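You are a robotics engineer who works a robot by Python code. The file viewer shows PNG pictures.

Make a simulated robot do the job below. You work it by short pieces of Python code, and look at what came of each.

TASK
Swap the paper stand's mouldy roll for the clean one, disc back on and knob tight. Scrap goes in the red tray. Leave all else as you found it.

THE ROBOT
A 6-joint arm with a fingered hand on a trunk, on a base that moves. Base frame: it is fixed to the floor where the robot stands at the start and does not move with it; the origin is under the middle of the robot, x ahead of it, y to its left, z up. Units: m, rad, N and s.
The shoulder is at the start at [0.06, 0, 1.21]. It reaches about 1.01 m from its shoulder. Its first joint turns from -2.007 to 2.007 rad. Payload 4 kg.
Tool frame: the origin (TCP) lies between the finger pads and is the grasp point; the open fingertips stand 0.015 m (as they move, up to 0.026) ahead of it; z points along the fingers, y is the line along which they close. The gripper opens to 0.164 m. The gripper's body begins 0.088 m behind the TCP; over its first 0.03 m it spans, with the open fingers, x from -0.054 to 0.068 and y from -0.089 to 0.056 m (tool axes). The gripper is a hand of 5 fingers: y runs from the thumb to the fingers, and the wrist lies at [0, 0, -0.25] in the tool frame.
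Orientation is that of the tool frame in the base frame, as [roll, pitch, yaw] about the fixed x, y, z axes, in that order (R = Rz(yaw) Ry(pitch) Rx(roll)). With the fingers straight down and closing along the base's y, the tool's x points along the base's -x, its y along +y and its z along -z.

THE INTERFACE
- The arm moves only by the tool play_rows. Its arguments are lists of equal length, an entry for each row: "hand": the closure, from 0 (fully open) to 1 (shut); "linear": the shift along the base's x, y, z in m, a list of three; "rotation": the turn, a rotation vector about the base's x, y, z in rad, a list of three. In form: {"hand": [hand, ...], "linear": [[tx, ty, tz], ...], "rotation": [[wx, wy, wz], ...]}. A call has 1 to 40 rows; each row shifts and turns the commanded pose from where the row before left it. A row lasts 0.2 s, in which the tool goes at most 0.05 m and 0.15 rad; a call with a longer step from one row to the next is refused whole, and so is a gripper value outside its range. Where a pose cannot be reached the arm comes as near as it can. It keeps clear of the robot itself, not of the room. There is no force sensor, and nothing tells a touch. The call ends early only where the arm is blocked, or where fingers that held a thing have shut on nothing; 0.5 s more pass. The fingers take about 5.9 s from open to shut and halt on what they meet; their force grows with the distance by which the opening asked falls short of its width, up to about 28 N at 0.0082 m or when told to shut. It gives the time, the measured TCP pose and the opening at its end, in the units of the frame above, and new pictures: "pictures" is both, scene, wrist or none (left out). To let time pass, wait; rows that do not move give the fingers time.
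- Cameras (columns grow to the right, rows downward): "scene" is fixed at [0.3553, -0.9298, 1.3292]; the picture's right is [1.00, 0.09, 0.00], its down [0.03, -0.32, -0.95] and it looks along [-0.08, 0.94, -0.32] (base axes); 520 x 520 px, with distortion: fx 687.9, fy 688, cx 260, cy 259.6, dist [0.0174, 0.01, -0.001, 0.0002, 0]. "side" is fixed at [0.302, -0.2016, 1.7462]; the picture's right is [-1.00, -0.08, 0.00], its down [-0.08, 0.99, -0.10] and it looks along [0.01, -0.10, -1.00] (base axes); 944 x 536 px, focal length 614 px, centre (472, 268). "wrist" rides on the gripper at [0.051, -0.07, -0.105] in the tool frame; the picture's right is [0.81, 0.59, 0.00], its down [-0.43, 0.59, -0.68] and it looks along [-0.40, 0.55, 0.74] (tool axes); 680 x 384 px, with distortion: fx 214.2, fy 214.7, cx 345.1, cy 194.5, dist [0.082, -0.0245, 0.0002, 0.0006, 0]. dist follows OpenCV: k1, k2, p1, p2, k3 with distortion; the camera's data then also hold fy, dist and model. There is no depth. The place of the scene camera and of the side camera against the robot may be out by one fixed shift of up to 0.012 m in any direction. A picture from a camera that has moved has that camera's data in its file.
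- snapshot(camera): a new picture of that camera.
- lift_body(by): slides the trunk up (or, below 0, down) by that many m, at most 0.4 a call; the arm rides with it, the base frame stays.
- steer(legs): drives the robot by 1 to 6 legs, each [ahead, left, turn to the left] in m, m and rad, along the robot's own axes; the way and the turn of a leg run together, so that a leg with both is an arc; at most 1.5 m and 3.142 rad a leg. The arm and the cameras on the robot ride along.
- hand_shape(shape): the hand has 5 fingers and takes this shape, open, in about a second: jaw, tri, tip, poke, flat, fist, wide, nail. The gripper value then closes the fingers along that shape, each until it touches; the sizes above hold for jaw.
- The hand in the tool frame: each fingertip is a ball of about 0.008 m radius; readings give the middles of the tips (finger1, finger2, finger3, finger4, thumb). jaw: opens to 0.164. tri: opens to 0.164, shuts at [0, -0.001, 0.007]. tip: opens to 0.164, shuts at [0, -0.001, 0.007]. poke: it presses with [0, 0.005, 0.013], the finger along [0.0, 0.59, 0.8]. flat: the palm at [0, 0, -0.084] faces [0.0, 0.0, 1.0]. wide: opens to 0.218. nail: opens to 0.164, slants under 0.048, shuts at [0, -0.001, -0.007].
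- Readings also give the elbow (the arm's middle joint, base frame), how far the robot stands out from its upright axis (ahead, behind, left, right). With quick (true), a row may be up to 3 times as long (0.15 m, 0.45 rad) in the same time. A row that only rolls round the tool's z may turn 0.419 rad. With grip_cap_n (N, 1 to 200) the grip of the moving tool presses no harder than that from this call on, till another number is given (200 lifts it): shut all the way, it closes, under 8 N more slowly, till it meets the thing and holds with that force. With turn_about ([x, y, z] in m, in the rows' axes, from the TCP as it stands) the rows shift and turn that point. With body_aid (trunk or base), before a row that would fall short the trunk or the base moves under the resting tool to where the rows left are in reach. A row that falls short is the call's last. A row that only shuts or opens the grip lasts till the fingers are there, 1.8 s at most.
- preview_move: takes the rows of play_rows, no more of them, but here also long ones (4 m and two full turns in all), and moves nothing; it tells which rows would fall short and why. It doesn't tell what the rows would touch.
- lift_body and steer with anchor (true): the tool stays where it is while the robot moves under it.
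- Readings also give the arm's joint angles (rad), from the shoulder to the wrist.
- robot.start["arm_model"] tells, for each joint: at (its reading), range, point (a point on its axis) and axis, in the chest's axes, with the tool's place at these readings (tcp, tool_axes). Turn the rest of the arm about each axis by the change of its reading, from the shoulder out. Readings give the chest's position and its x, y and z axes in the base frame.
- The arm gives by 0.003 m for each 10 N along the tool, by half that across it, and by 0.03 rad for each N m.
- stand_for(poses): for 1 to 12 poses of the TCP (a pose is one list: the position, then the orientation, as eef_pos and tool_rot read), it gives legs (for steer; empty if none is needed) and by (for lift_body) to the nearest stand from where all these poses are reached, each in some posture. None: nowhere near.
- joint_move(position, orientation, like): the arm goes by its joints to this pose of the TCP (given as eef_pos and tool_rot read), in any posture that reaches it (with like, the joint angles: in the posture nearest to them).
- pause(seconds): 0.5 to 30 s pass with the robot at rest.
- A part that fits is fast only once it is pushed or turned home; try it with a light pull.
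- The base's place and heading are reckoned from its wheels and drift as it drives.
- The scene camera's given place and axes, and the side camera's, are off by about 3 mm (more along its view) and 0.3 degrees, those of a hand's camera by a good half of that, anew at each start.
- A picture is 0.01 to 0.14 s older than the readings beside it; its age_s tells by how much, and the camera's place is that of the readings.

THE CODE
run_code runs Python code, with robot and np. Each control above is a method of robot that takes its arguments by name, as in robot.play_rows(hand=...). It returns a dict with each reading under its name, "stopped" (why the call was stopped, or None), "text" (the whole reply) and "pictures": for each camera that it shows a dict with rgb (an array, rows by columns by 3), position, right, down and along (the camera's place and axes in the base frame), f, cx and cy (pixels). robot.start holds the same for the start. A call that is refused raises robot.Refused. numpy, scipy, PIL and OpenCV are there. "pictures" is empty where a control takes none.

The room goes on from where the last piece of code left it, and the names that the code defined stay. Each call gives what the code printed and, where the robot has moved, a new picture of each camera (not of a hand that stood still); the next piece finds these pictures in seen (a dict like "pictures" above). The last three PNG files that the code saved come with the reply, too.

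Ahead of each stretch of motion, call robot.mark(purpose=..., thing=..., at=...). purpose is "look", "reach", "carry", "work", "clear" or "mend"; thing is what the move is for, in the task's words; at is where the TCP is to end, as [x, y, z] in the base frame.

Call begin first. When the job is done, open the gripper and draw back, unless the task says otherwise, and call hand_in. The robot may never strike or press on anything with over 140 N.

Request:
begin()

```text
The code runs in /workdir/runs/start0.
clock: 0.0
eef_pos: [0.2038, -0.4776, 1.1686]
tool_rot: [3.14, 0.0, -3.141]
grip_width: 0.1638
shape: jaw
fingertips: [[0.0847, -0.0284, 0.0066], [0.0525, 0.0724, 0.0068], [-0.0528, 0.0728, 0.0071], [-0.0846, -0.0282, 0.0071], [0.0, -0.0906, 0.0064]]
joint angles: [1.279, 0.211, 0.0, 1.773, 0.0, 1.157, -2.85]
elbow: [0.0891, -0.1075, 1.546]
trunk travel left (down, up): [-0.738, 0.252]
robot x, y, heading: [-0.002, 0.0018, 0.004]
stands out: [0.308, 0.308, 0.308, 0.576]
chest position: [-0.0004, -0.0008, 1.2097]
chest axes: [[1.0, 0.0, -0.0001], [0.0, 1.0, 0.0007], [0.0001, -0.0007, 1.0]]
at 0 s; pictures: scene, wrist, side
```

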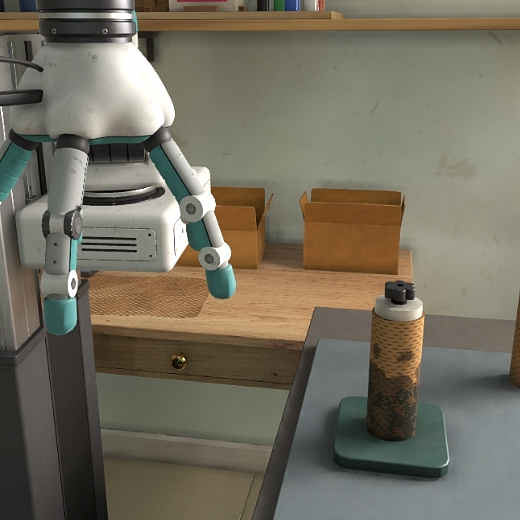

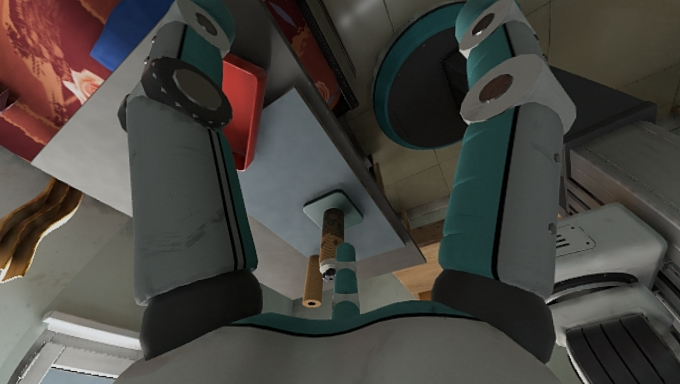

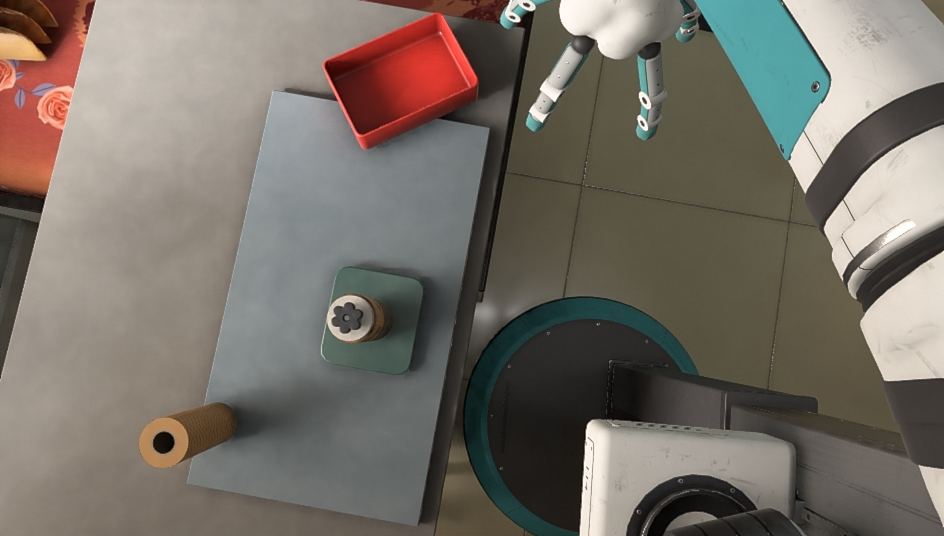

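```python
from PIL import Image
import cv2
S=robot.start
print({k:v for k,v in S.items() if k not in('pictures',)})
P=S['pictures']
for k,v in P.items():
    print(k,{a:b for a,b in v.items() if a!='rgb'})
def crop(p,x0,y0,x1,y1,s,name):
    im=Image.fromarray(p['rgb'] if isinstance(p,dict) else p).crop((x0,y0,x1,y1)).resize(((x1-x0)*s,(y1-y0)*s),Image.BICUBIC)
    im.save(name)
crop(P['scene'],320,260,520,490,5,'a.png')
crop(P['side'],300,250,440,390,7,'b.png')
crop(P['side'],120,380,260,490,7,'c.png')
```

```text
{'stopped': None, 'text': 'clock: 0.0\neef_pos: [0.2038, -0.4776, 1.1686]\ntool_rot: [3.14, 0.0, -3.141]\ngrip_width: 0.1638\nshape: jaw\nfingertips: [[0.0847, -0.0284, 0.0066], [0.0525, 0.0724, 0.0068], [-0.0528, 0.0728, 0.0071], [-0.0846, -0.0282, 0.0071], [0.0, -0.0906, 0.0064]]\njoint angles: [1.279, 0.211, 0.0, 1.773, 0.0, 1.157, -2.85]\nelbow: [0.0891, -0.1075, 1.546]\ntrunk travel left (down, up): [-0.738, 0.252]\nrobot x, y, heading: [-0.002, 0.0018, 0.004]\nstands out: [0.308, 0.308, 0.308, 0.576]\nchest position: [-0.0004, -0.0008, 1.2097]\nchest axes: [[1.0, 0.0, -0.0001], [0.0, 1.0, 0.0007], [0.0001, -0.0007, 1.0]]', 'clock': 0.0, 'eef_pos': [0.2038, -0.4776, 1.1686], 'tool_rot': [3.14, 0.0, -3.141], 'grip_width': 0.1638, 'shape': 'jaw', 'fingertips': [[0.0847, -0.0284, 0.0066], [0.0525, 0.0724, 0.0068], [-0.0528, 0.0728, 0.0071], [-0.0846, -0.0282, 0.0071], [0.0, -0.0906, 0.0064]], 'joint angles': [1.279, 0.211, 0.0, 1.773, 0.0, 1.157, -2.85], 'elbow': [0.0891, -0.1075, 1.546], 'trunk travel left (down, up)': [-0.738, 0.252], 'robot x, y, heading': [-0.002, 0.0018, 0.004], 'stands out': [0.308, 0.308, 0.308, 0.576], 'chest position': [-0.0004, -0.0008, 1.2097], 'chest axes': [[1.0, 0.0, -0.0001], [0.0, 1.0, 0.0007], [0.0001, -0.0007, 1.0]], 'arm_model':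 {'at': [1.27985, 0.21066, 0.0, 1.77413, -0.00017, 1.1568, -2.85047], 'range': [[-1.95477, 1.95477], [-0.31416, 2.70526], [0.0, 0.0], [0.03491, 2.56563], [-2.86234, 2.86234], [-1.41372, 1.41372], [-3.00197, 3.00197]], 'point': [[0.0599, 0.0008, -0.0997], [0.0599, 0.0008, 0.0003], [0.0662, -0.0203, 0.1038], [0.0919, -0.1061, 0.3372], [0.1304, -0.2346, 0.321], [0.2026, -0.4757, 0.2106], [0.2026, -0.4758, 0.1406]], 'axis': [[0.0001, -0.0007, -1.0], [0.958, 0.2869, -0.0001], [0.0, 0.0, 0.0], [0.958, 0.2869, -0.0001], [0.2627, -0.8774, -0.4015], [0.9579, 0.287, -0.0002], [0.0, -0.0008, -1.0]], 'slides': [False, False, False, False, False, False, False], 'tcp': [0.2026, -0.4759, -0.0394], 'tool_axes': [[-1.0, 0.0, 0.0], [0.0, 1.0, -0.0008], [0.0, -0.0008, -1.0]]}}
scene {'position': array([ 0.3553, -0.9298,  1.3292]), 'right': array([0.9962, 0.0872, 0.    ]), 'down': array([ 0.0282, -0.3227, -0.9461]), 'along': array([-0.0825,  0.9425, -0.3239]), 'f': 687.9, 'cx': 260.0, 'cy': 259.6, 'fy': 688.0, 'dist': array([ 0.0174,  0.01  , -0.001 ,  0.0002,  0.    ]), 'model': 'radial', 'age_s': 0.029}
wrist {'position': array([ 0.1525, -0.5474,  1.2755]), 'right': array([-0.8096,  0.5869,  0.0011]), 'down': array([0.432 , 0.5947, 0.6781]), 'along': array([ 0.3973,  0.5495, -0.7351]), 'f': 214.2, 'cx': 345.1, 'cy': 194.5, 'fy': 214.7, 'dist': array([ 0.082 , -0.0245,  0.0002,  0.0006,  0.    ]), 'model': 'radial', 'age_s': 0.045}
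side {'position': array([ 0.302 , -0.2016,  1.7462]), 'right': array([-0.9966, -0.0829,  0.    ]), 'down': array([-0.0825,  0.9917, -0.0984]), 'along': array([ 0.0082, -0.0981, -0.9951]), 'f': 614.4, 'cx': 472.0, 'cy': 268.0, 'age_s': 0.023}
at 0 s; pictures: a.png, b.png, c.png
```

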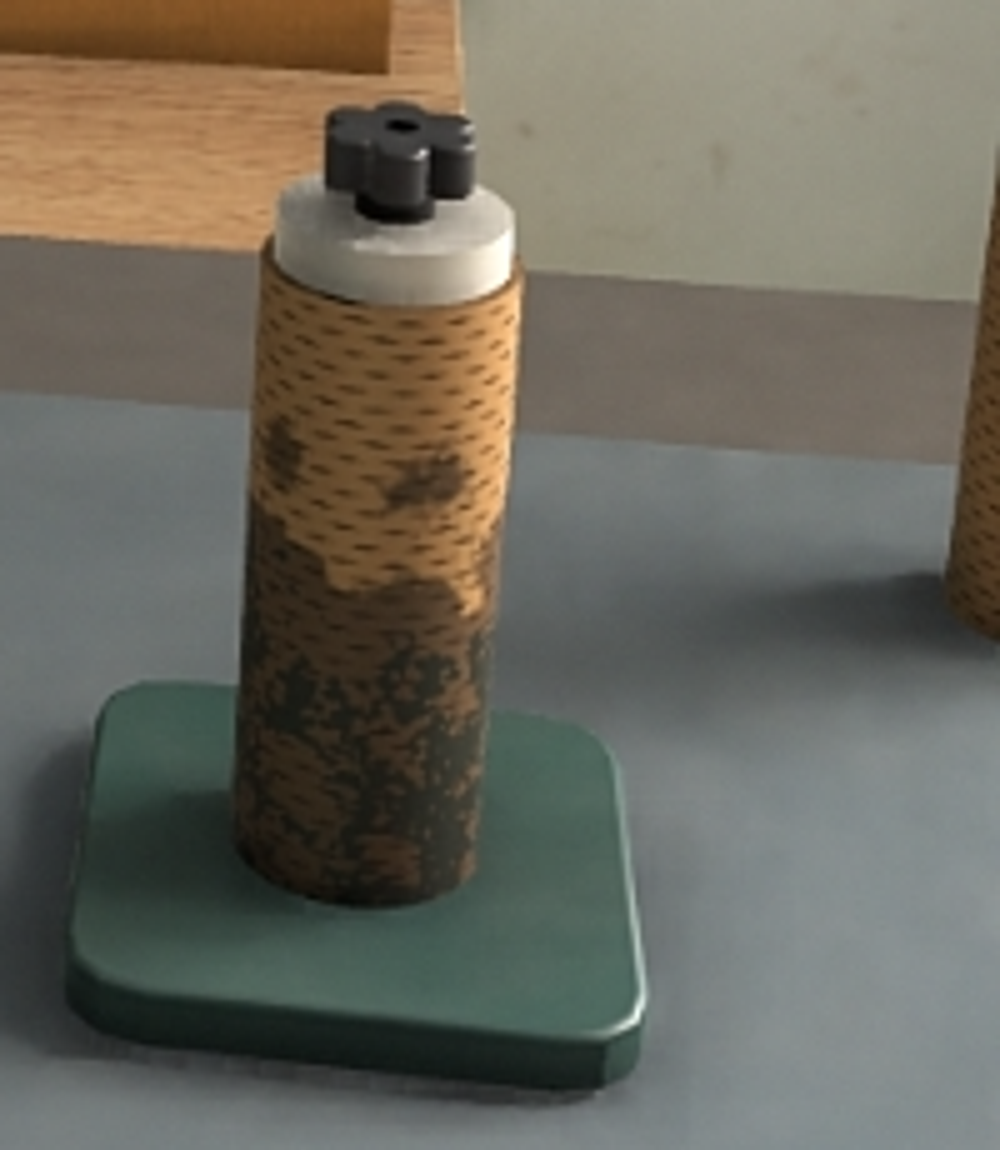

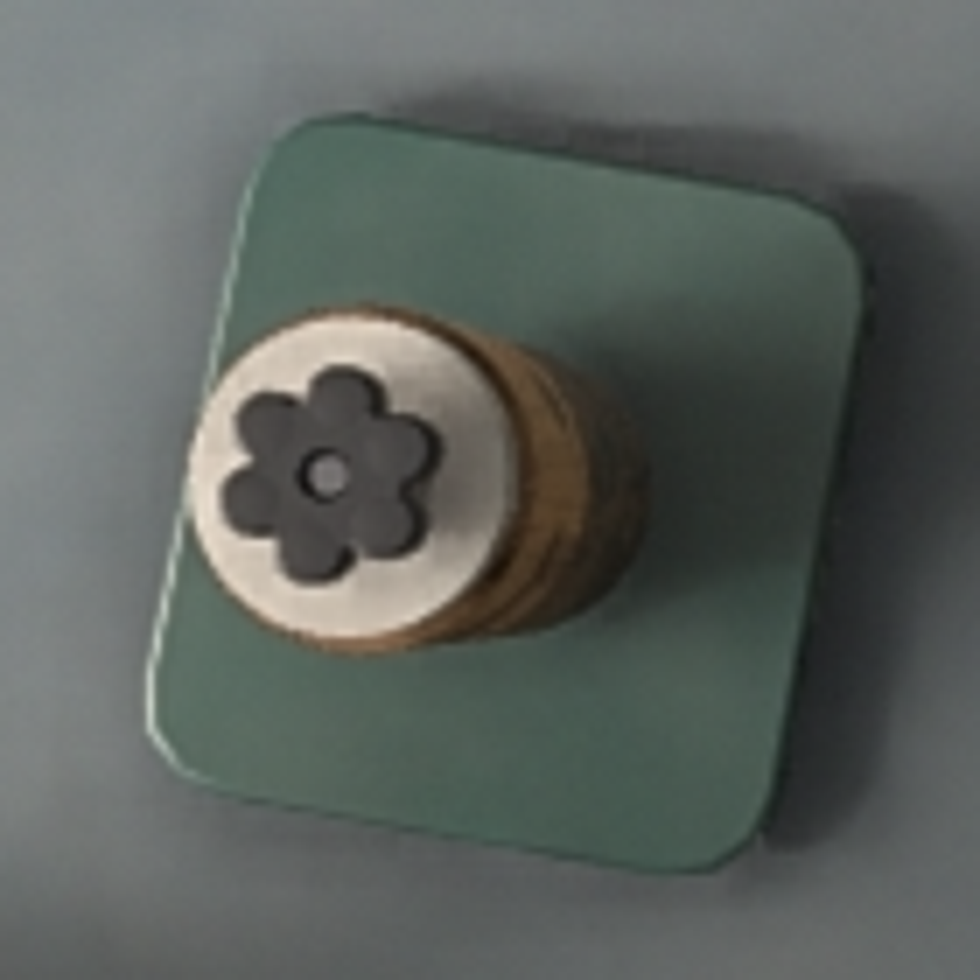

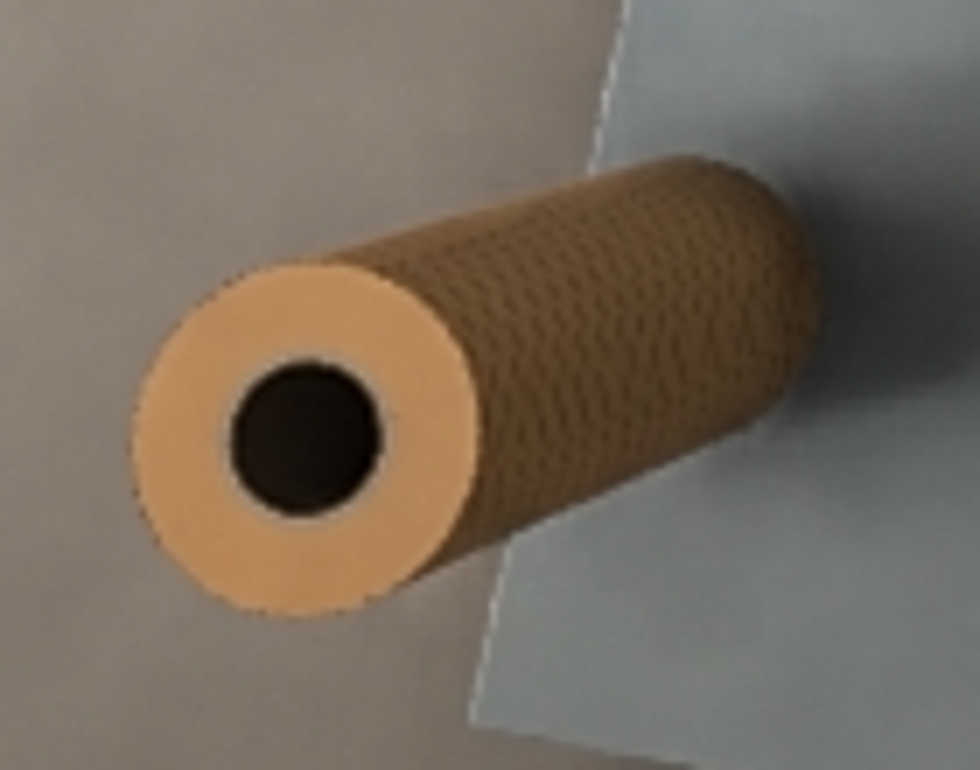

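```python
from scipy.spatial.transform import Rotation as Rot
from scipy.optimize import least_squares
def K(c):
    return np.array([[c['f'],0,c['cx']],[0,c.get('fy',c['f']),c['cy']],[0,0,1.]]), np.array(c.get('dist',np.zeros(5)),float)
def Rc(c): return np.array([c['right'],c['down'],c['along']],float)
def ray(c,u,v):
    k,d=K(c)
    p=cv2.undistortPointsIter(np.array([[[u,v]]],float),k,d,None,None,(cv2.TERM_CRITERIA_COUNT|cv2.TERM_CRITERIA_EPS,100,1e-9))[0,0]
    r=Rc(c).T@np.array([p[0],p[1],1.]); return np.array(c['position'],float), r/np.linalg.norm(r)
def proj(c,X):
    X=np.atleast_2d(np.array(X,float)); k,d=K(c)
    Y=(X-np.array(c['position']))@Rc(c).T
    uv,_=cv2.projectPoints(Y,np.zeros(3),np.zeros(3),k,d); return uv[:,0,:].squeeze()
def tri(*obs):
    A=np.zeros((3,3));b=np.zeros(3);rs=[]
    for c,u,v in obs:
        o,r=ray(c,u,v);M=np.eye(3)-np.outer(r,r);A+=M;b+=M@o;rs.append((o,M))
    X=np.linalg.solve(A,b); return X,[round(float(np.linalg.norm(M@(X-o))),4) for o,M in rs]
def atz(c,u,v,z):
    o,r=ray(c,u,v); return o+r*(z-o[2])/r[2]
np.set_printoptions(precision=4,suppress=True)
sc,sd,wr=P['scene'],P['side'],P['wrist']
# pixel centre convention: crop px/s + x0 - 0.5
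kn=tri((sc,320+402/5-.5,260+125/5-.5),(sd,300+324/7-.5,250+473/7-.5));print('knob top',kn)
di=tri((sc,320+396/5-.5,260+212/5-.5),(sd,300+347/7-.5,250+479/7-.5));print('disc top',di)
ba=tri((sc,320+630/5-.5,260+1025/5-.5),(sd,300+291/7-.5,250+132/7-.5));print('base corner',ba)
ba=tri((sc,320+110/5-.5,260+697/5-.5),(sd,300+740/7-.5,250+855/7-.5));print('base corner',ba)
print('mat corner',tri((sc,320,339),(sd,417,525)))
crop(wr,280,170,400,320,7,'a.png')
crop(sd,300,0,500,170,5,'b.png')
crop(sc,240,280,400,420,6,'c.png')
```

```text
knob top (array([ 0.4462, -0.203 ,  1.0544]), [0.0018, 0.0018])
disc top (array([ 0.4465, -0.2023,  1.0333]), [0.0017, 0.0017])
base corner (array([ 0.4989, -0.2721,  0.8712]), [0.0029, 0.0029])
base corner (array([ 0.3917, -0.1336,  0.8668]), [0.0005, 0.0005])
mat corner (array([0.3601, 0.0788, 0.8504]), [0.0037, 0.0037])
at 0 s; pictures: a.png, b.png, c.png
```

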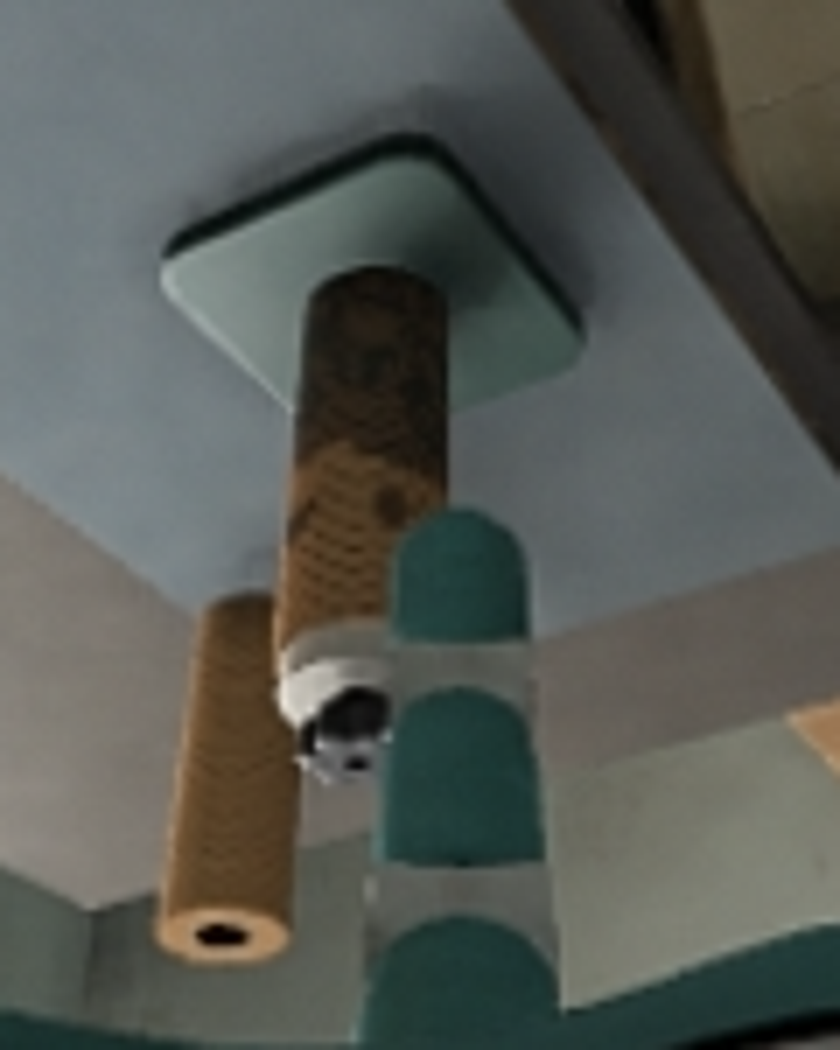

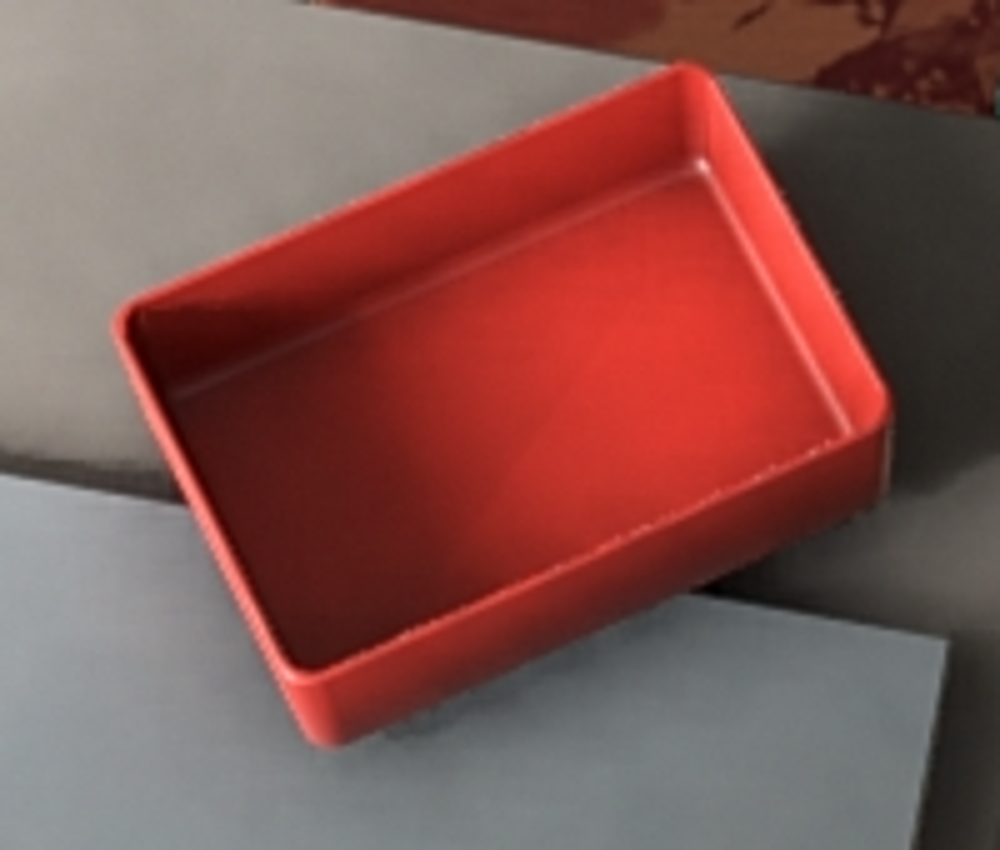

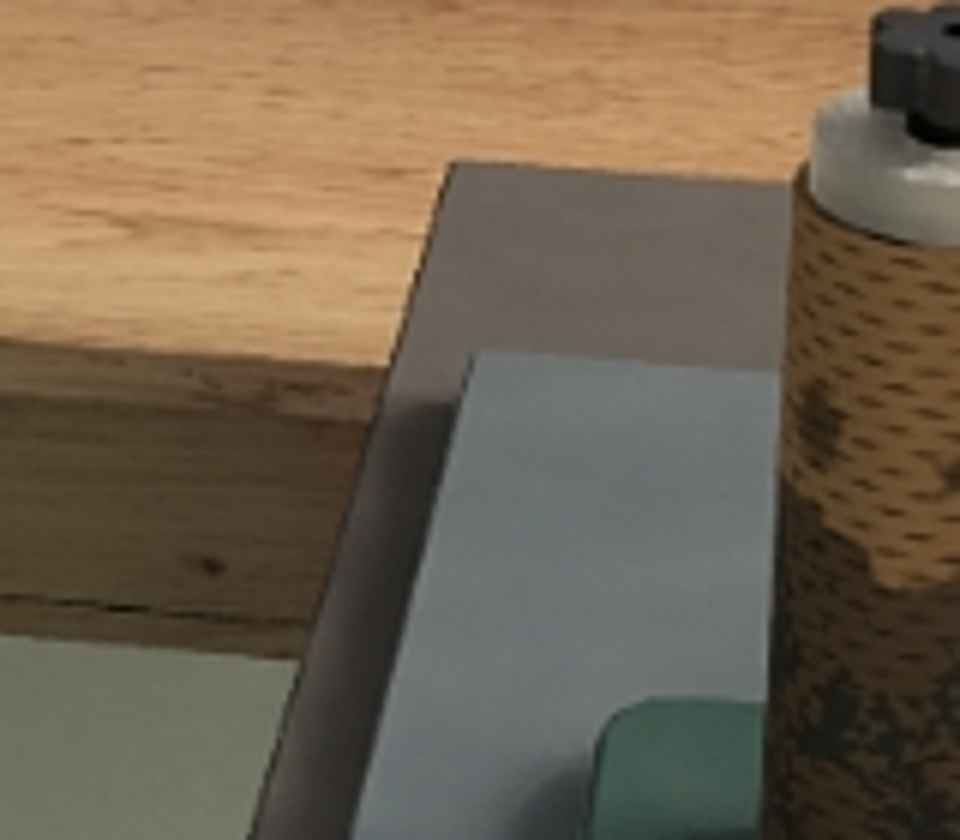

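```python
crop(wr,200,30,400,210,5,'a.png')
crop(sd,400,90,540,330,4,'b.png')
crop(sd,250,60,390,170,7,'c.png')
```

```text
at 0 s; pictures: a.png, b.png, c.png
```

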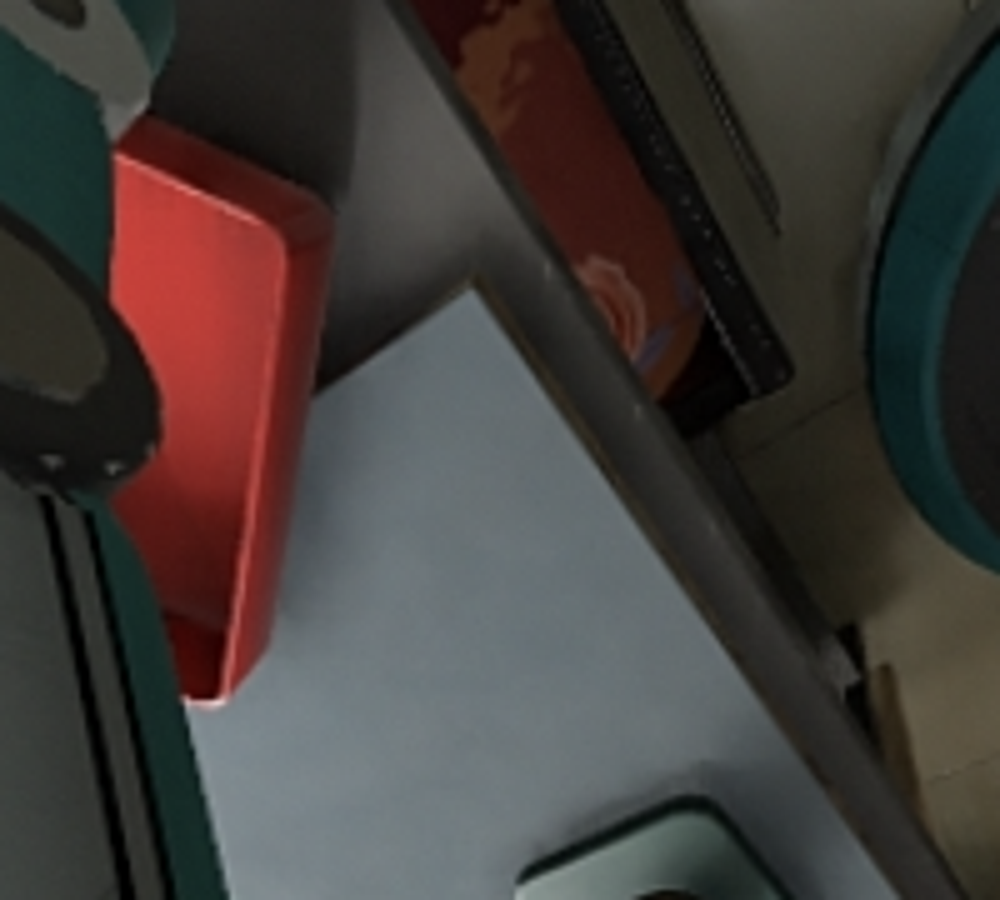

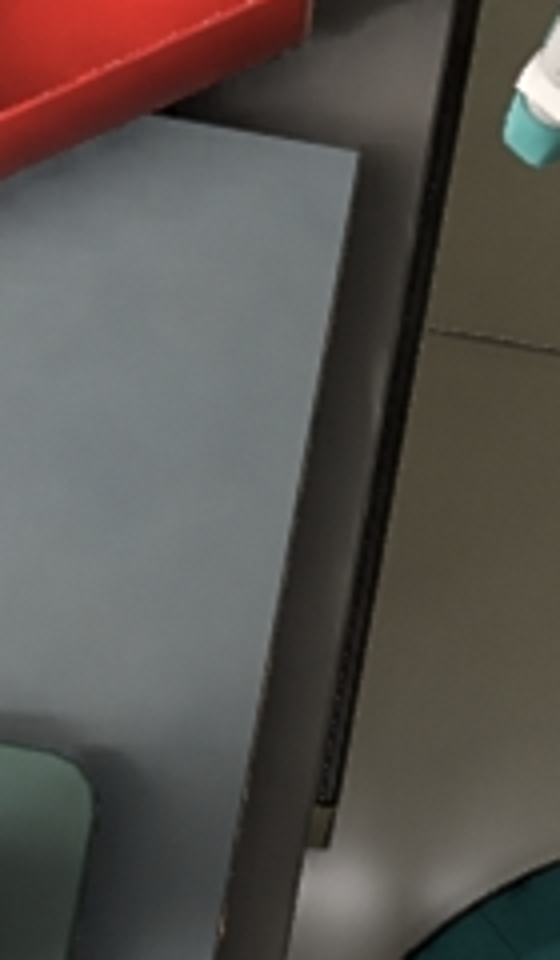

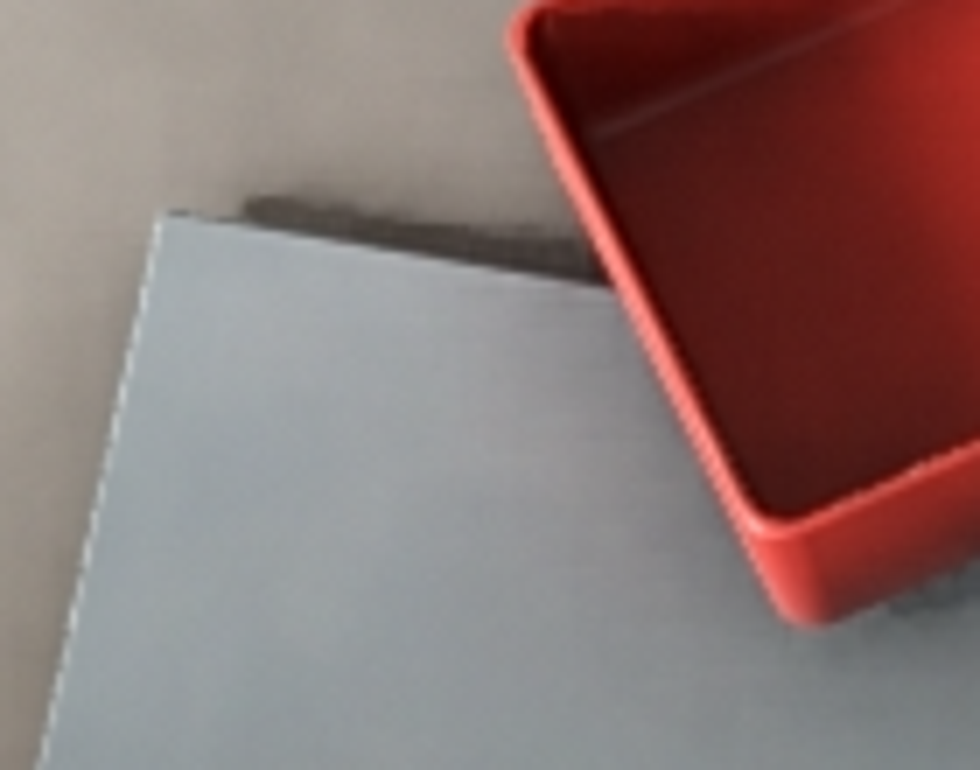

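```python
from PIL import ImageDraw
def Rt(r): return Rot.from_euler('xyz',r['tool_rot']).as_matrix()
def tips(r): return np.array(r['eef_pos'])+np.array(r['fingertips'])@Rt(r).T
def over(c,box,s,name,pts=(),curves=()):
    x0,y0,x1,y1=box
    im=Image.fromarray(c['rgb']).crop(box).resize(((x1-x0)*s,(y1-y0)*s),Image.BICUBIC)
    d=ImageDraw.Draw(im)
    f=lambda uv:((uv[0]+.5-x0)*s,(uv[1]+.5-y0)*s)
    for X in pts:
        u,v=f(proj(c,X)); d.line((u-6,v,u+6,v),fill='yellow');d.line((u,v-6,u,v+6),fill='yellow')
    for C in curves:
        d.line([f(q) for q in proj(c,C)],fill=(0,255,0),width=1)
    im.save(name)
def circ(X,r,n=(0,0,1)):
    n=np.array(n,float);n/=np.linalg.norm(n);a=np.cross(n,[1,0.1,0]);a/=np.linalg.norm(a);b=np.cross(n,a)
    t=np.linspace(0,2*np.pi,61); return np.array(X)+r*(np.outer(np.cos(t),a)+np.outer(np.sin(t),b))
def balls(c,T,r=0.008): return [circ(X,r,X-c['position']) for X in T]
T=tips(S);print(T)
over(sc,(0,200,260,360),4,'a.png',T,balls(sc,T))
over(sd,(490,0,720,150),4,'b.png',T,balls(sd,T))
over(wr,(100,0,600,384),2,'c.png',T,balls(wr,T))
print('clean top',tri((sd,120+306/7-.5,380+439/7-.5),(wr,280+223/7-.5,170+934/7-.5)))
print('knob top',tri((sd,300+324/7-.5,250+473/7-.5),(wr,280+357/7-.5,170+763/7-.5)))
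print('knob top',tri((sc,320+402/5-.5,260+125/5-.5),(wr,280+357/7-.5,170+763/7-.5)))
print('mat corner',tri((sd,400+358/4-.5,90+152/4-.5),(wr,200+473/5-.5,30+287/5-.5)))
```

```text
[[ 0.1191 -0.506   1.162 ]
 [ 0.1513 -0.4052  1.1619]
 [ 0.2566 -0.4048  1.1616]
 [ 0.2884 -0.5057  1.1615]
 [ 0.2039 -0.5682  1.1621]]
clean top (array([ 0.6526, -0.0379,  1.005 ]), [0.0015, 0.0015])
knob top (array([ 0.4432, -0.2021,  1.0544]), [0.0014, 0.0014])
knob top (array([ 0.4489, -0.1931,  1.05  ]), [0.001, 0.001])
mat corner (array([ 0.3007, -0.5005,  0.8553]), [0.0011, 0.0011])
at 0 s; pictures: a.png, b.png, c.png
```

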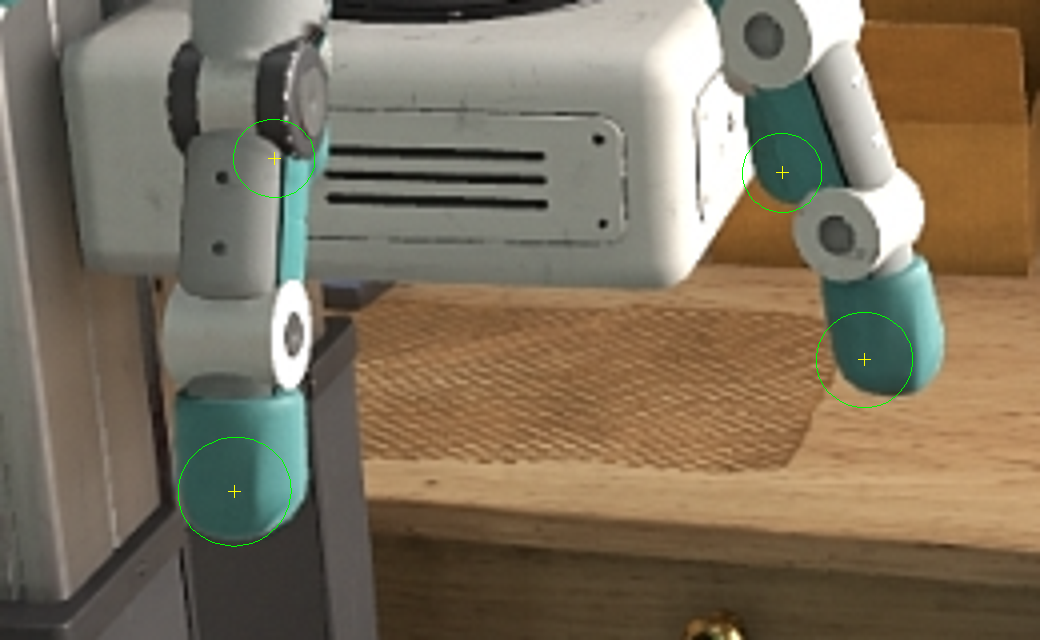

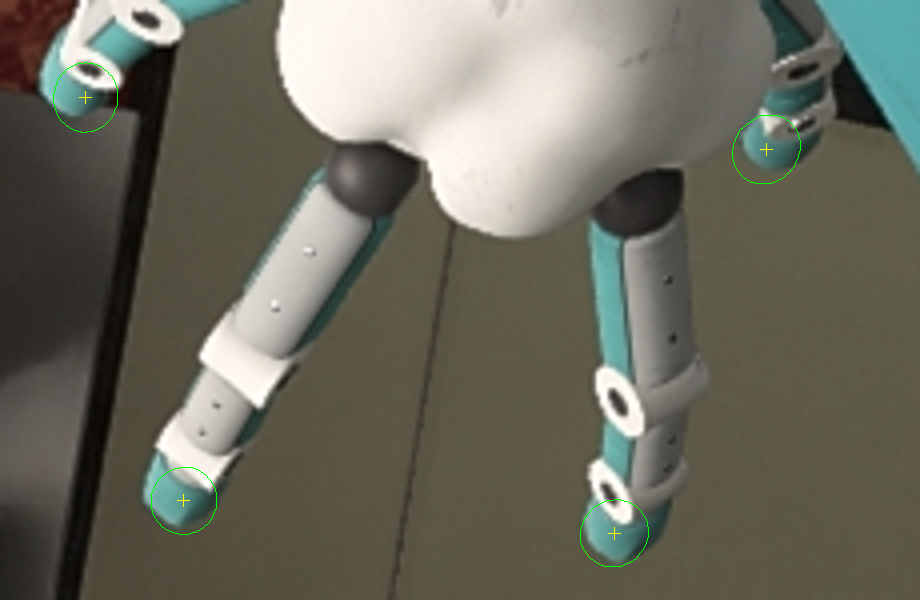

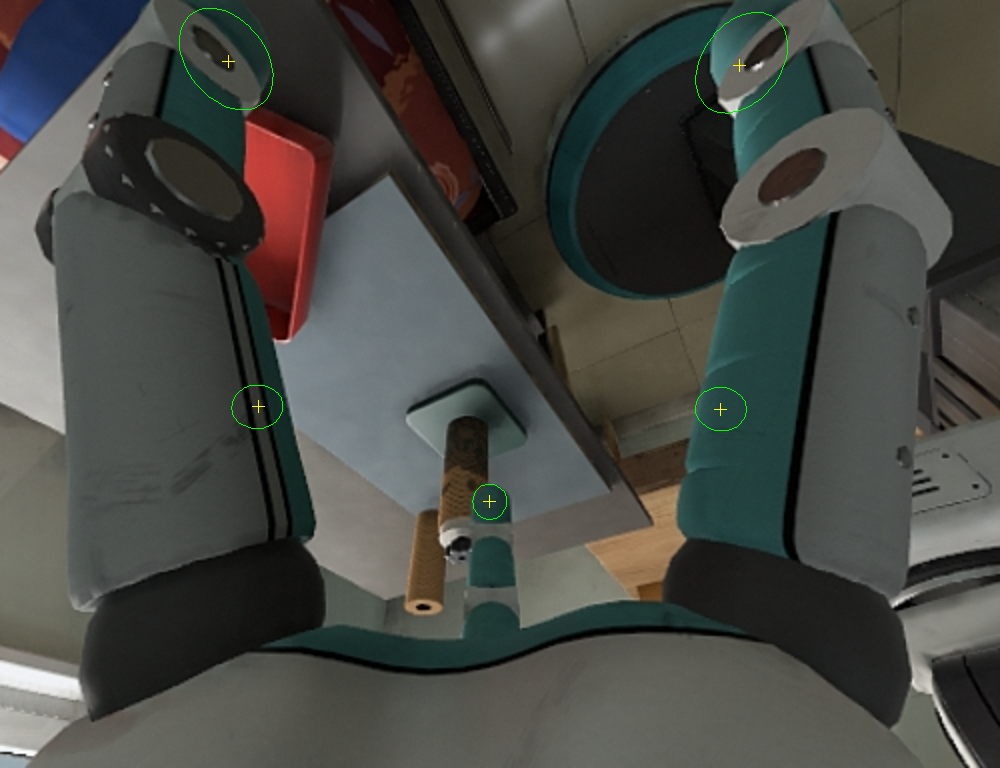

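```python
class C: pass
st=C(); st.p=np.array(S['eef_pos'],float); st.R=Rot.from_euler('xyz',[np.pi,0,-np.pi]); st.yaw=-np.pi; st.h=0.0
LOG=[]
def show(r):
    print('t',r['clock'],'stopped',r['stopped'],'pos',r['eef_pos'],'cmd',st.p,'d(mm)',np.round((np.array(r['eef_pos'])-st.p)*1e3,1))
    e=(Rot.from_euler('xyz',r['tool_rot'])*st.R.inv()).as_rotvec()
    print('  rot',r['tool_rot'],'err',e,'w',r['grip_width'],'J',r['joint angles'],'chest',r['chest position'])
    f=np.array(r['fingertips']);print('  tip r',np.hypot(f[:,0],f[:,1]),'ang',np.round(np.degrees(np.arctan2(f[:,1],f[:,0])),1),'z',f[:,2])
def play(lin,rot,hand,pictures='both',**kw):
    lin=np.array(lin,float);rot=np.array(rot,float);hand=np.clip(np.array(hand,float),0,1)
    a=dict(hand=hand.tolist(),linear=lin.tolist(),rotation=rot.tolist(),**kw)
    if pictures: a['pictures']=pictures
    r=robot.play_rows(**a)
    st.p=st.p+lin.sum(0); st.yaw+=rot[:,2].sum(); st.h=float(hand[-1])
    for w in rot: st.R=Rot.from_rotvec(w)*st.R
    LOG.append(dict(r=r,p=st.p.copy(),R=st.R,yaw=st.yaw,h=st.h)); print('#',len(LOG)-1,end=' '); show(r)
    if r['stopped']: print(r['text'])
    return r
def ease(n,a=0.25):
    t=(np.arange(n)+.5)/n; v=np.minimum(1,np.minimum(t,1-t)/a); return np.cumsum(v)/v.sum()
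def rows(pts,dyaw=0,h=None,n=None,vmax=0.035,rnd=0.03,hspan=(0,1),yspan=(0,1)):
    W=[st.p]+[np.array(p,float) for p in pts]
    Q=[W[0]]
    for i in range(1,len(W)-1):
        a,b,c=W[i-1],W[i],W[i+1]; la,lc=np.linalg.norm(a-b),np.linalg.norm(c-b)
        p0=b+(a-b)/la*min(rnd,la/2); p2=b+(c-b)/lc*min(rnd,lc/2)
        for t in np.linspace(0,1,12): Q.append((1-t)**2*p0+2*t*(1-t)*b+t*t*p2)
    Q.append(W[-1]);Q=np.array(Q); s=np.r_[0,np.cumsum(np.linalg.norm(np.diff(Q,axis=0),axis=1)+1e-12)]
    if n is None: n=int(max(2,np.ceil(s[-1]/vmax/0.75),np.ceil(abs(dyaw)/0.145/(yspan[1]-yspan[0]))))
    u=np.r_[0,ease(n)]*s[-1]
    X=np.stack([np.interp(u,s,Q[:,k]) for k in range(3)],1)
    t=np.arange(n+1)/n
    rot=np.zeros((n,3)); rot[:,2]=np.diff(np.clip((t-yspan[0])/(yspan[1]-yspan[0]),0,1))*dyaw
    h=st.h if h is None else h
    hh=st.h+(h-st.h)*np.clip((t[1:]-hspan[0])/(hspan[1]-hspan[0]),0,1)
    return np.diff(X,axis=0),rot,hh
def prev(lin,rot,hand):
    r=robot.preview_move(hand=list(map(float,hand)),linear=np.array(lin).tolist(),rotation=np.array(rot).tolist()); print(r['text'] if 'text' in r else r)
yaw0=np.radians(-96.6)-2*np.pi
print(yaw0-st.yaw)
prev(*rows([[0.446,-0.2,1.15],[0.446,-0.2,1.06]],yaw0-st.yaw,0.6))
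pp=[[0.446,-0.2,1.22],[0.44,-0.55,1.2],[0.44,-0.55,0.97],[0.44,-0.55,1.1],[0.653,-0.038,1.1],[0.653,-0.038,0.97],[0.653,-0.038,1.22],[0.39,-0.03,1.1],[0.39,-0.03,0.87],[0.56,-0.32,0.87]]
L=np.diff(np.array([st.p]+pp),axis=0); R_=np.zeros_like(L);R_[0,2]=-1.5
prev(L,R_,np.zeros(len(L)))
# tray
for z in (0.90,0.91,0.92):
    print(z,[atz(sd,300+u/5-.5,v/5-.5,z)[:2] for u,v in [(108,312),(693,55),(900,412),(293,692)]])
print('floor',[atz(sd,300+u/5-.5,v/5-.5,0.853)[:2] for u,v in [(703,160),(893,500),(320,756)]])
print(tri((sd,300+888/5-.5,408/5-.5),(wr,200+328/5-.5,30+203/5-.5)),tri((sd,300+300/5-.5,678/5-.5),(wr,200+222/5-.5,30+702/5-.5)))
```

```text
-4.827580711016315
every row is in reach
fingertips at the last pose, as now bent (base frame): [[0.462, -0.287, 1.054], [0.366, -0.243, 1.054], [0.378, -0.138, 1.054], [0.482, -0.118, 1.054], [0.534, -0.21, 1.054]]
would fall short: row 2 (row 2: joint 5 at its end (1 is at the shoulder); short by 0.033 m and 0.0 rad; another posture of the arm reaches the last pose; with body_aid the robot looks for a place from which the rows are in reach)
fingertips at the last pose, as now bent (base frame): [[0.525, -0.236, 0.864], [0.628, -0.261, 0.864], [0.636, -0.367, 0.864], [0.537, -0.406, 0.864], [0.469, -0.325, 0.864]]
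0.9 [array([ 0.5488, -0.5626]), array([ 0.3887, -0.6533]), array([ 0.3204, -0.5518]), array([ 0.4848, -0.4558])]
0.91 [array([ 0.5459, -0.5583]), array([ 0.3877, -0.648 ]), array([ 0.3202, -0.5477]), array([ 0.4826, -0.4528])]
0.92 [array([ 0.543, -0.554]), array([ 0.3867, -0.6426]), array([ 0.32  , -0.5435]), array([ 0.4804, -0.4498])]
floor [array([ 0.3876, -0.6453]), array([ 0.3213, -0.5438]), array([ 0.4849, -0.4512])]
(array([ 0.3176, -0.5525,  0.8833]), [0.0094, 0.0094]) (array([ 0.4793, -0.4548,  0.9116]), [0.0021, 0.0021])
at 0 s; pictures: scene, wrist, side
```

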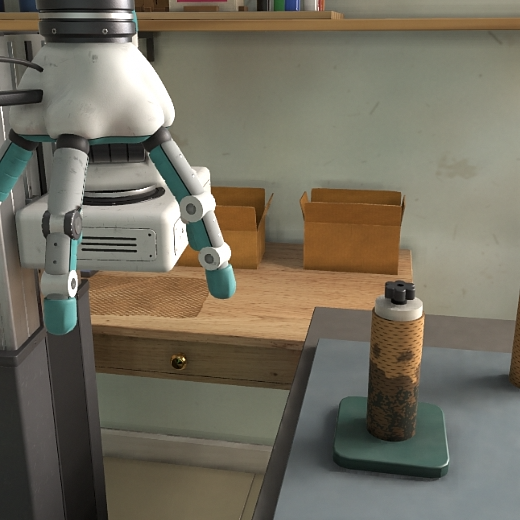

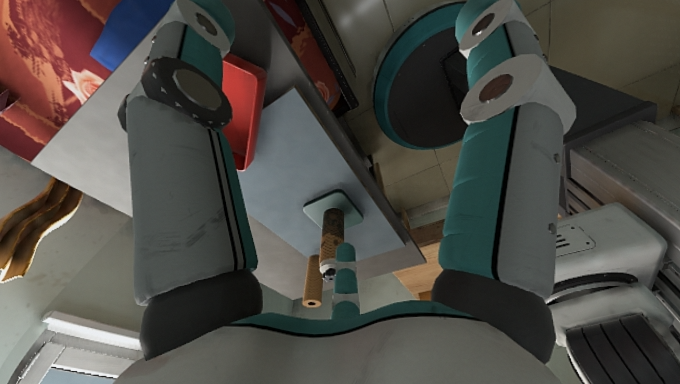

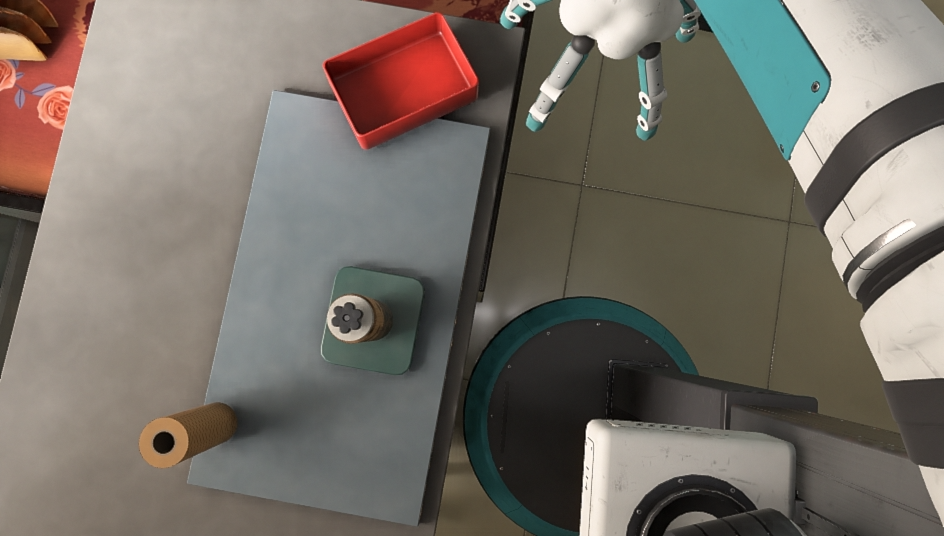

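```python
AM=S['arm_model']
def fk(q):
    R=np.eye(3);t=np.zeros(3);pts=[]
    for i in range(7):
        a=np.array(AM['axis'][i]);p=np.array(AM['point'][i]);pts.append(R@p+t)
        Ri=Rot.from_rotvec(a*(q[i]-AM['at'][i])).as_matrix()
        t=R@(p-Ri@p)+t;R=R@Ri
    return R@np.array(AM['tcp'])+t, R@np.array(AM['tool_axes']).T, np.array(pts)
def ik(p,R,q0,chest=np.array([0,0,1.21])):
    def f(x):
        q=np.insert(x,2,0);t,Rm,_=fk(q)
        return np.r_[t+chest-p,0.3*Rot.from_matrix(Rm@R.T).as_rotvec()]
    s=least_squares(f,np.delete(np.array(q0,float),2));return np.insert(s.x,2,0),np.abs(s.fun).max()
Rd=lambda y:Rot.from_euler('xyz',[np.pi,0,y]).as_matrix()
for p in [[0.446,-0.2,1.055],[0.446,-0.2,1.18],[0.446,-0.2,1.2],[0.446,-0.2,1.22],[0.44,-0.3,1.19],[0.44,-0.55,1.1],[0.52,-0.14,1.2],[0.653,-0.038,1.1],[0.39,-0.03,0.87],[0.56,-0.32,0.87]]:
    print(p,ik(np.array(p),Rd(0),[0.5,0.2,0,1.7,0,1.1,1]))
```

```text
[0.446, -0.2, 1.055] (array([0.4797, 0.2046, 0.    , 2.1038, 0.0007, 0.8336, 1.0907]), np.float64(2.141886668027837e-11))
[0.446, -0.2, 1.18] (array([0.4798, 0.0345, 0.    , 1.9628, 0.0006, 1.1448, 1.0908]), np.float64(2.4140285127899214e-10))
[0.446, -0.2, 1.2] (array([0.4799, 0.0174, 0.    , 1.9304, 0.0006, 1.1943, 1.0908]), np.float64(3.4468206067117535e-10))
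[0.446, -0.2, 1.22] (array([0.4799, 0.003 , 0.    , 1.8954, 0.0006, 1.2437, 1.0908]), np.float64(9.700249492539115e-10))
[0.44, -0.3, 1.19] (array([0.6697, 0.16  , 0.    , 1.788 , 0.0005, 1.1942, 0.9011]), np.float64(1.548735578671412e-08))
[0.44, -0.55, 1.1] (array([0.9668, 0.7667, 0.    , 1.1182, 0.0003, 1.2574, 0.604 ]), np.float64(3.84614562420893e-12))
[0.52, -0.14, 1.2] (array([0.2973, 0.1426, 0.    , 1.7837, 0.0007, 1.2157, 1.2734]), np.float64(1.4354186061993346e-08))
[0.653, -0.038, 1.1] (array([0.0655, 0.5385, 0.    , 1.489 , 0.0007, 1.1142, 1.5051]), np.float64(4.087610429948255e-09))
[0.39, -0.03, 0.87] (array([0.0928, 0.4865, 0.    , 2.42  , 0.0027, 0.2353, 1.4754]), np.float64(4.219661267285566e-09))
[0.56, -0.32, 0.87] (array([0.5703, 0.8975, 0.    , 1.5308, 0.0007, 0.7138, 1.0001]), np.float64(9.992007221626409e-16))
at 0 s; pictures: none, as the robot has not moved
```

```python
robot.mark(purpose='reach',thing='knob',at=[0.446,-0.201,1.055])
r=play(*rows([[0.438,-0.208,1.122]],-2.6,0.38,n=18))
def zoom(c,X,half,s,name,pts=(),curves=()):
    u,v=np.round(proj(c,X)).astype(int); box=(u-half,v-half,u+half,v+half); over(c,box,s,name,pts,curves); print(name,'origin',box[:2],'scale',s); return box
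KN=np.array([0.446,-0.201,1.054])
zoom(r['pictures']['wrist'],KN,60,8,'a.png',[KN])
```

```text
# 0 t 4.8 stopped None pos [0.4373, -0.2066, 1.1228] cmd [ 0.438 -0.208  1.122] d(mm) [-0.7  1.4  0.8]
  rot [-3.141, 0.002, 0.541] err [-0.0005  0.002  -0.0006] w 0.1012 J [0.501, 0.082, 0.0, 2.056, -0.002, 1.004, 0.529] chest [0.001, -0.0004, 1.2094]
  tip r [0.0593 0.0578 0.0587 0.0592 0.0584] ang [ -17.7   53.9  126.3 -162.2  -89.8] z [0.0063 0.0069 0.0078 0.0074 0.0077]
a.png origin (np.int64(295), np.int64(63)) scale 8
at 5 s; pictures: scene, wrist, side, a.png
```

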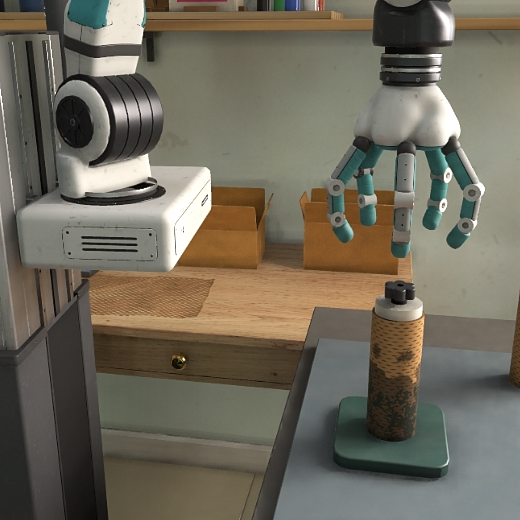

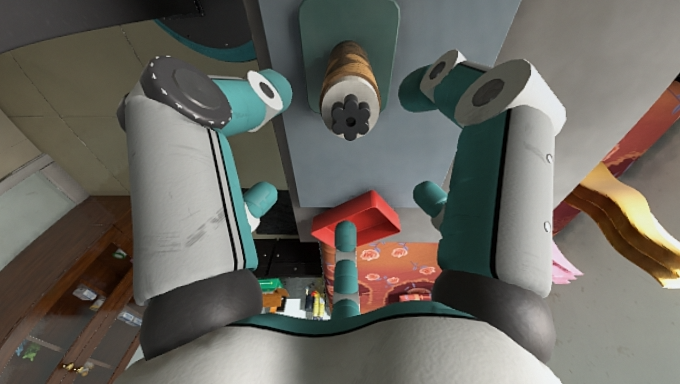

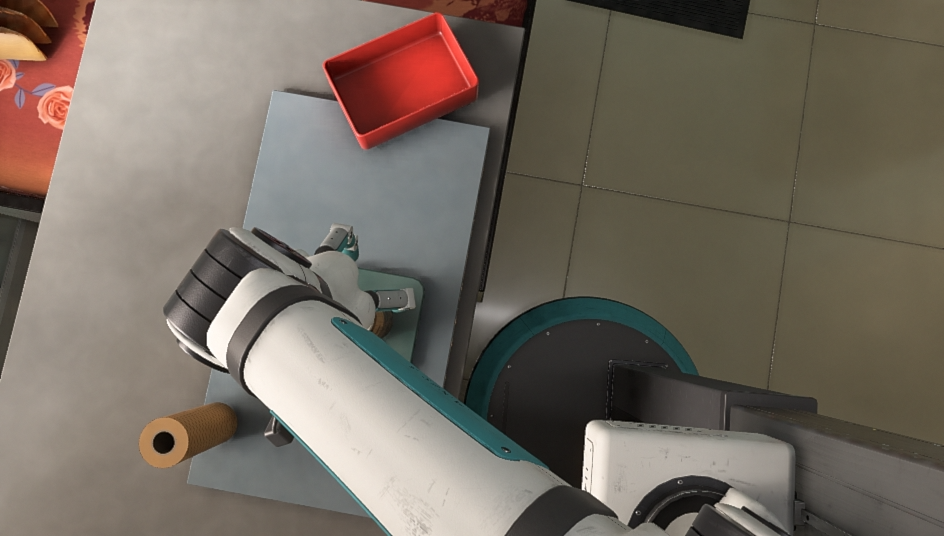

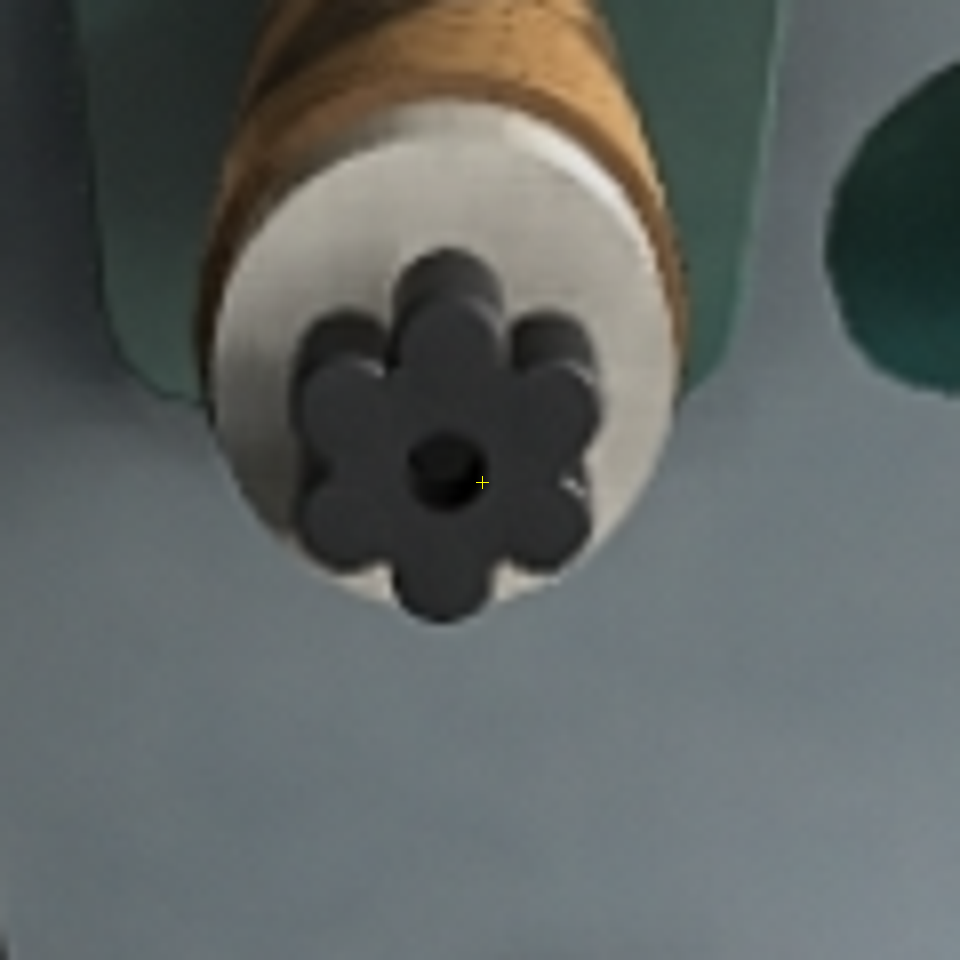

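```python
w0=r['pictures']['wrist']
o0=(295+446/8-.5,63+470/8-.5)
print(atz(w0,*o0,1.054), tri((w0,*o0),(sc,320+402/5-.5,260+125/5-.5)))
def mount(r):
    w=r['pictures']['wrist'];R=Rt(r)
    return R.T@(w['position']-np.array(r['eef_pos'])), Rc(w)@R
print(mount(S));print(mount(r))
r=play(*rows([[0.444,-0.201,1.082]],yaw0-st.yaw,0.66,n=15))
print(mount(r))
zoom(r['pictures']['wrist'],KN,60,8,'a.png',[KN])
T=tips(r);zoom(r['pictures']['scene'],KN,60,8,'b.png',[KN],balls(sc,T))
```

```text
[ 0.4423 -0.1993  1.054 ] (array([ 0.4453, -0.1998,  1.0536]), [0.003, 0.003])
(array([ 0.0513, -0.0696, -0.107 ]), array([[ 0.8093,  0.5874, -0.0002],
       [-0.4324,  0.5955, -0.6772],
       [-0.3976,  0.5481,  0.736 ]]))
(array([ 0.0505, -0.0693, -0.106 ]), array([[ 0.8084,  0.5886, -0.0009],
       [-0.4328,  0.5934, -0.6787],
       [-0.3989,  0.549 ,  0.7345]]))
# 1 t 8.9 stopped None pos [0.4436, -0.2007, 1.0824] cmd [ 0.444 -0.201  1.082] d(mm) [-0.4  0.3  0.4]
  rot [3.14, 0.004, -1.686] err [ 0.0042  0.0011 -0.    ] w 0.0563 J [0.485, 0.147, 0.0, 2.091, 0.003, 0.906, 2.768] chest [0.0011, -0.0005, 1.2094]
  tip r [0.0355 0.0356 0.0359 0.0358 0.0359] ang [ -18.5   53.2  126.4 -161.9  -90.6] z [0.0072 0.0071 0.0069 0.0057 0.0061]
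(array([ 0.0513, -0.0686, -0.1049]), array([[ 0.8089,  0.5879, -0.0011],
       [-0.4327,  0.5941, -0.6781],
       [-0.398 ,  0.549 ,  0.735 ]]))
a.png origin (np.int64(281), np.int64(94)) scale 8
b.png origin (np.int64(338), np.int64(224)) scale 8
at 9 s; pictures: scene, wrist, side, a.png, b.png
```

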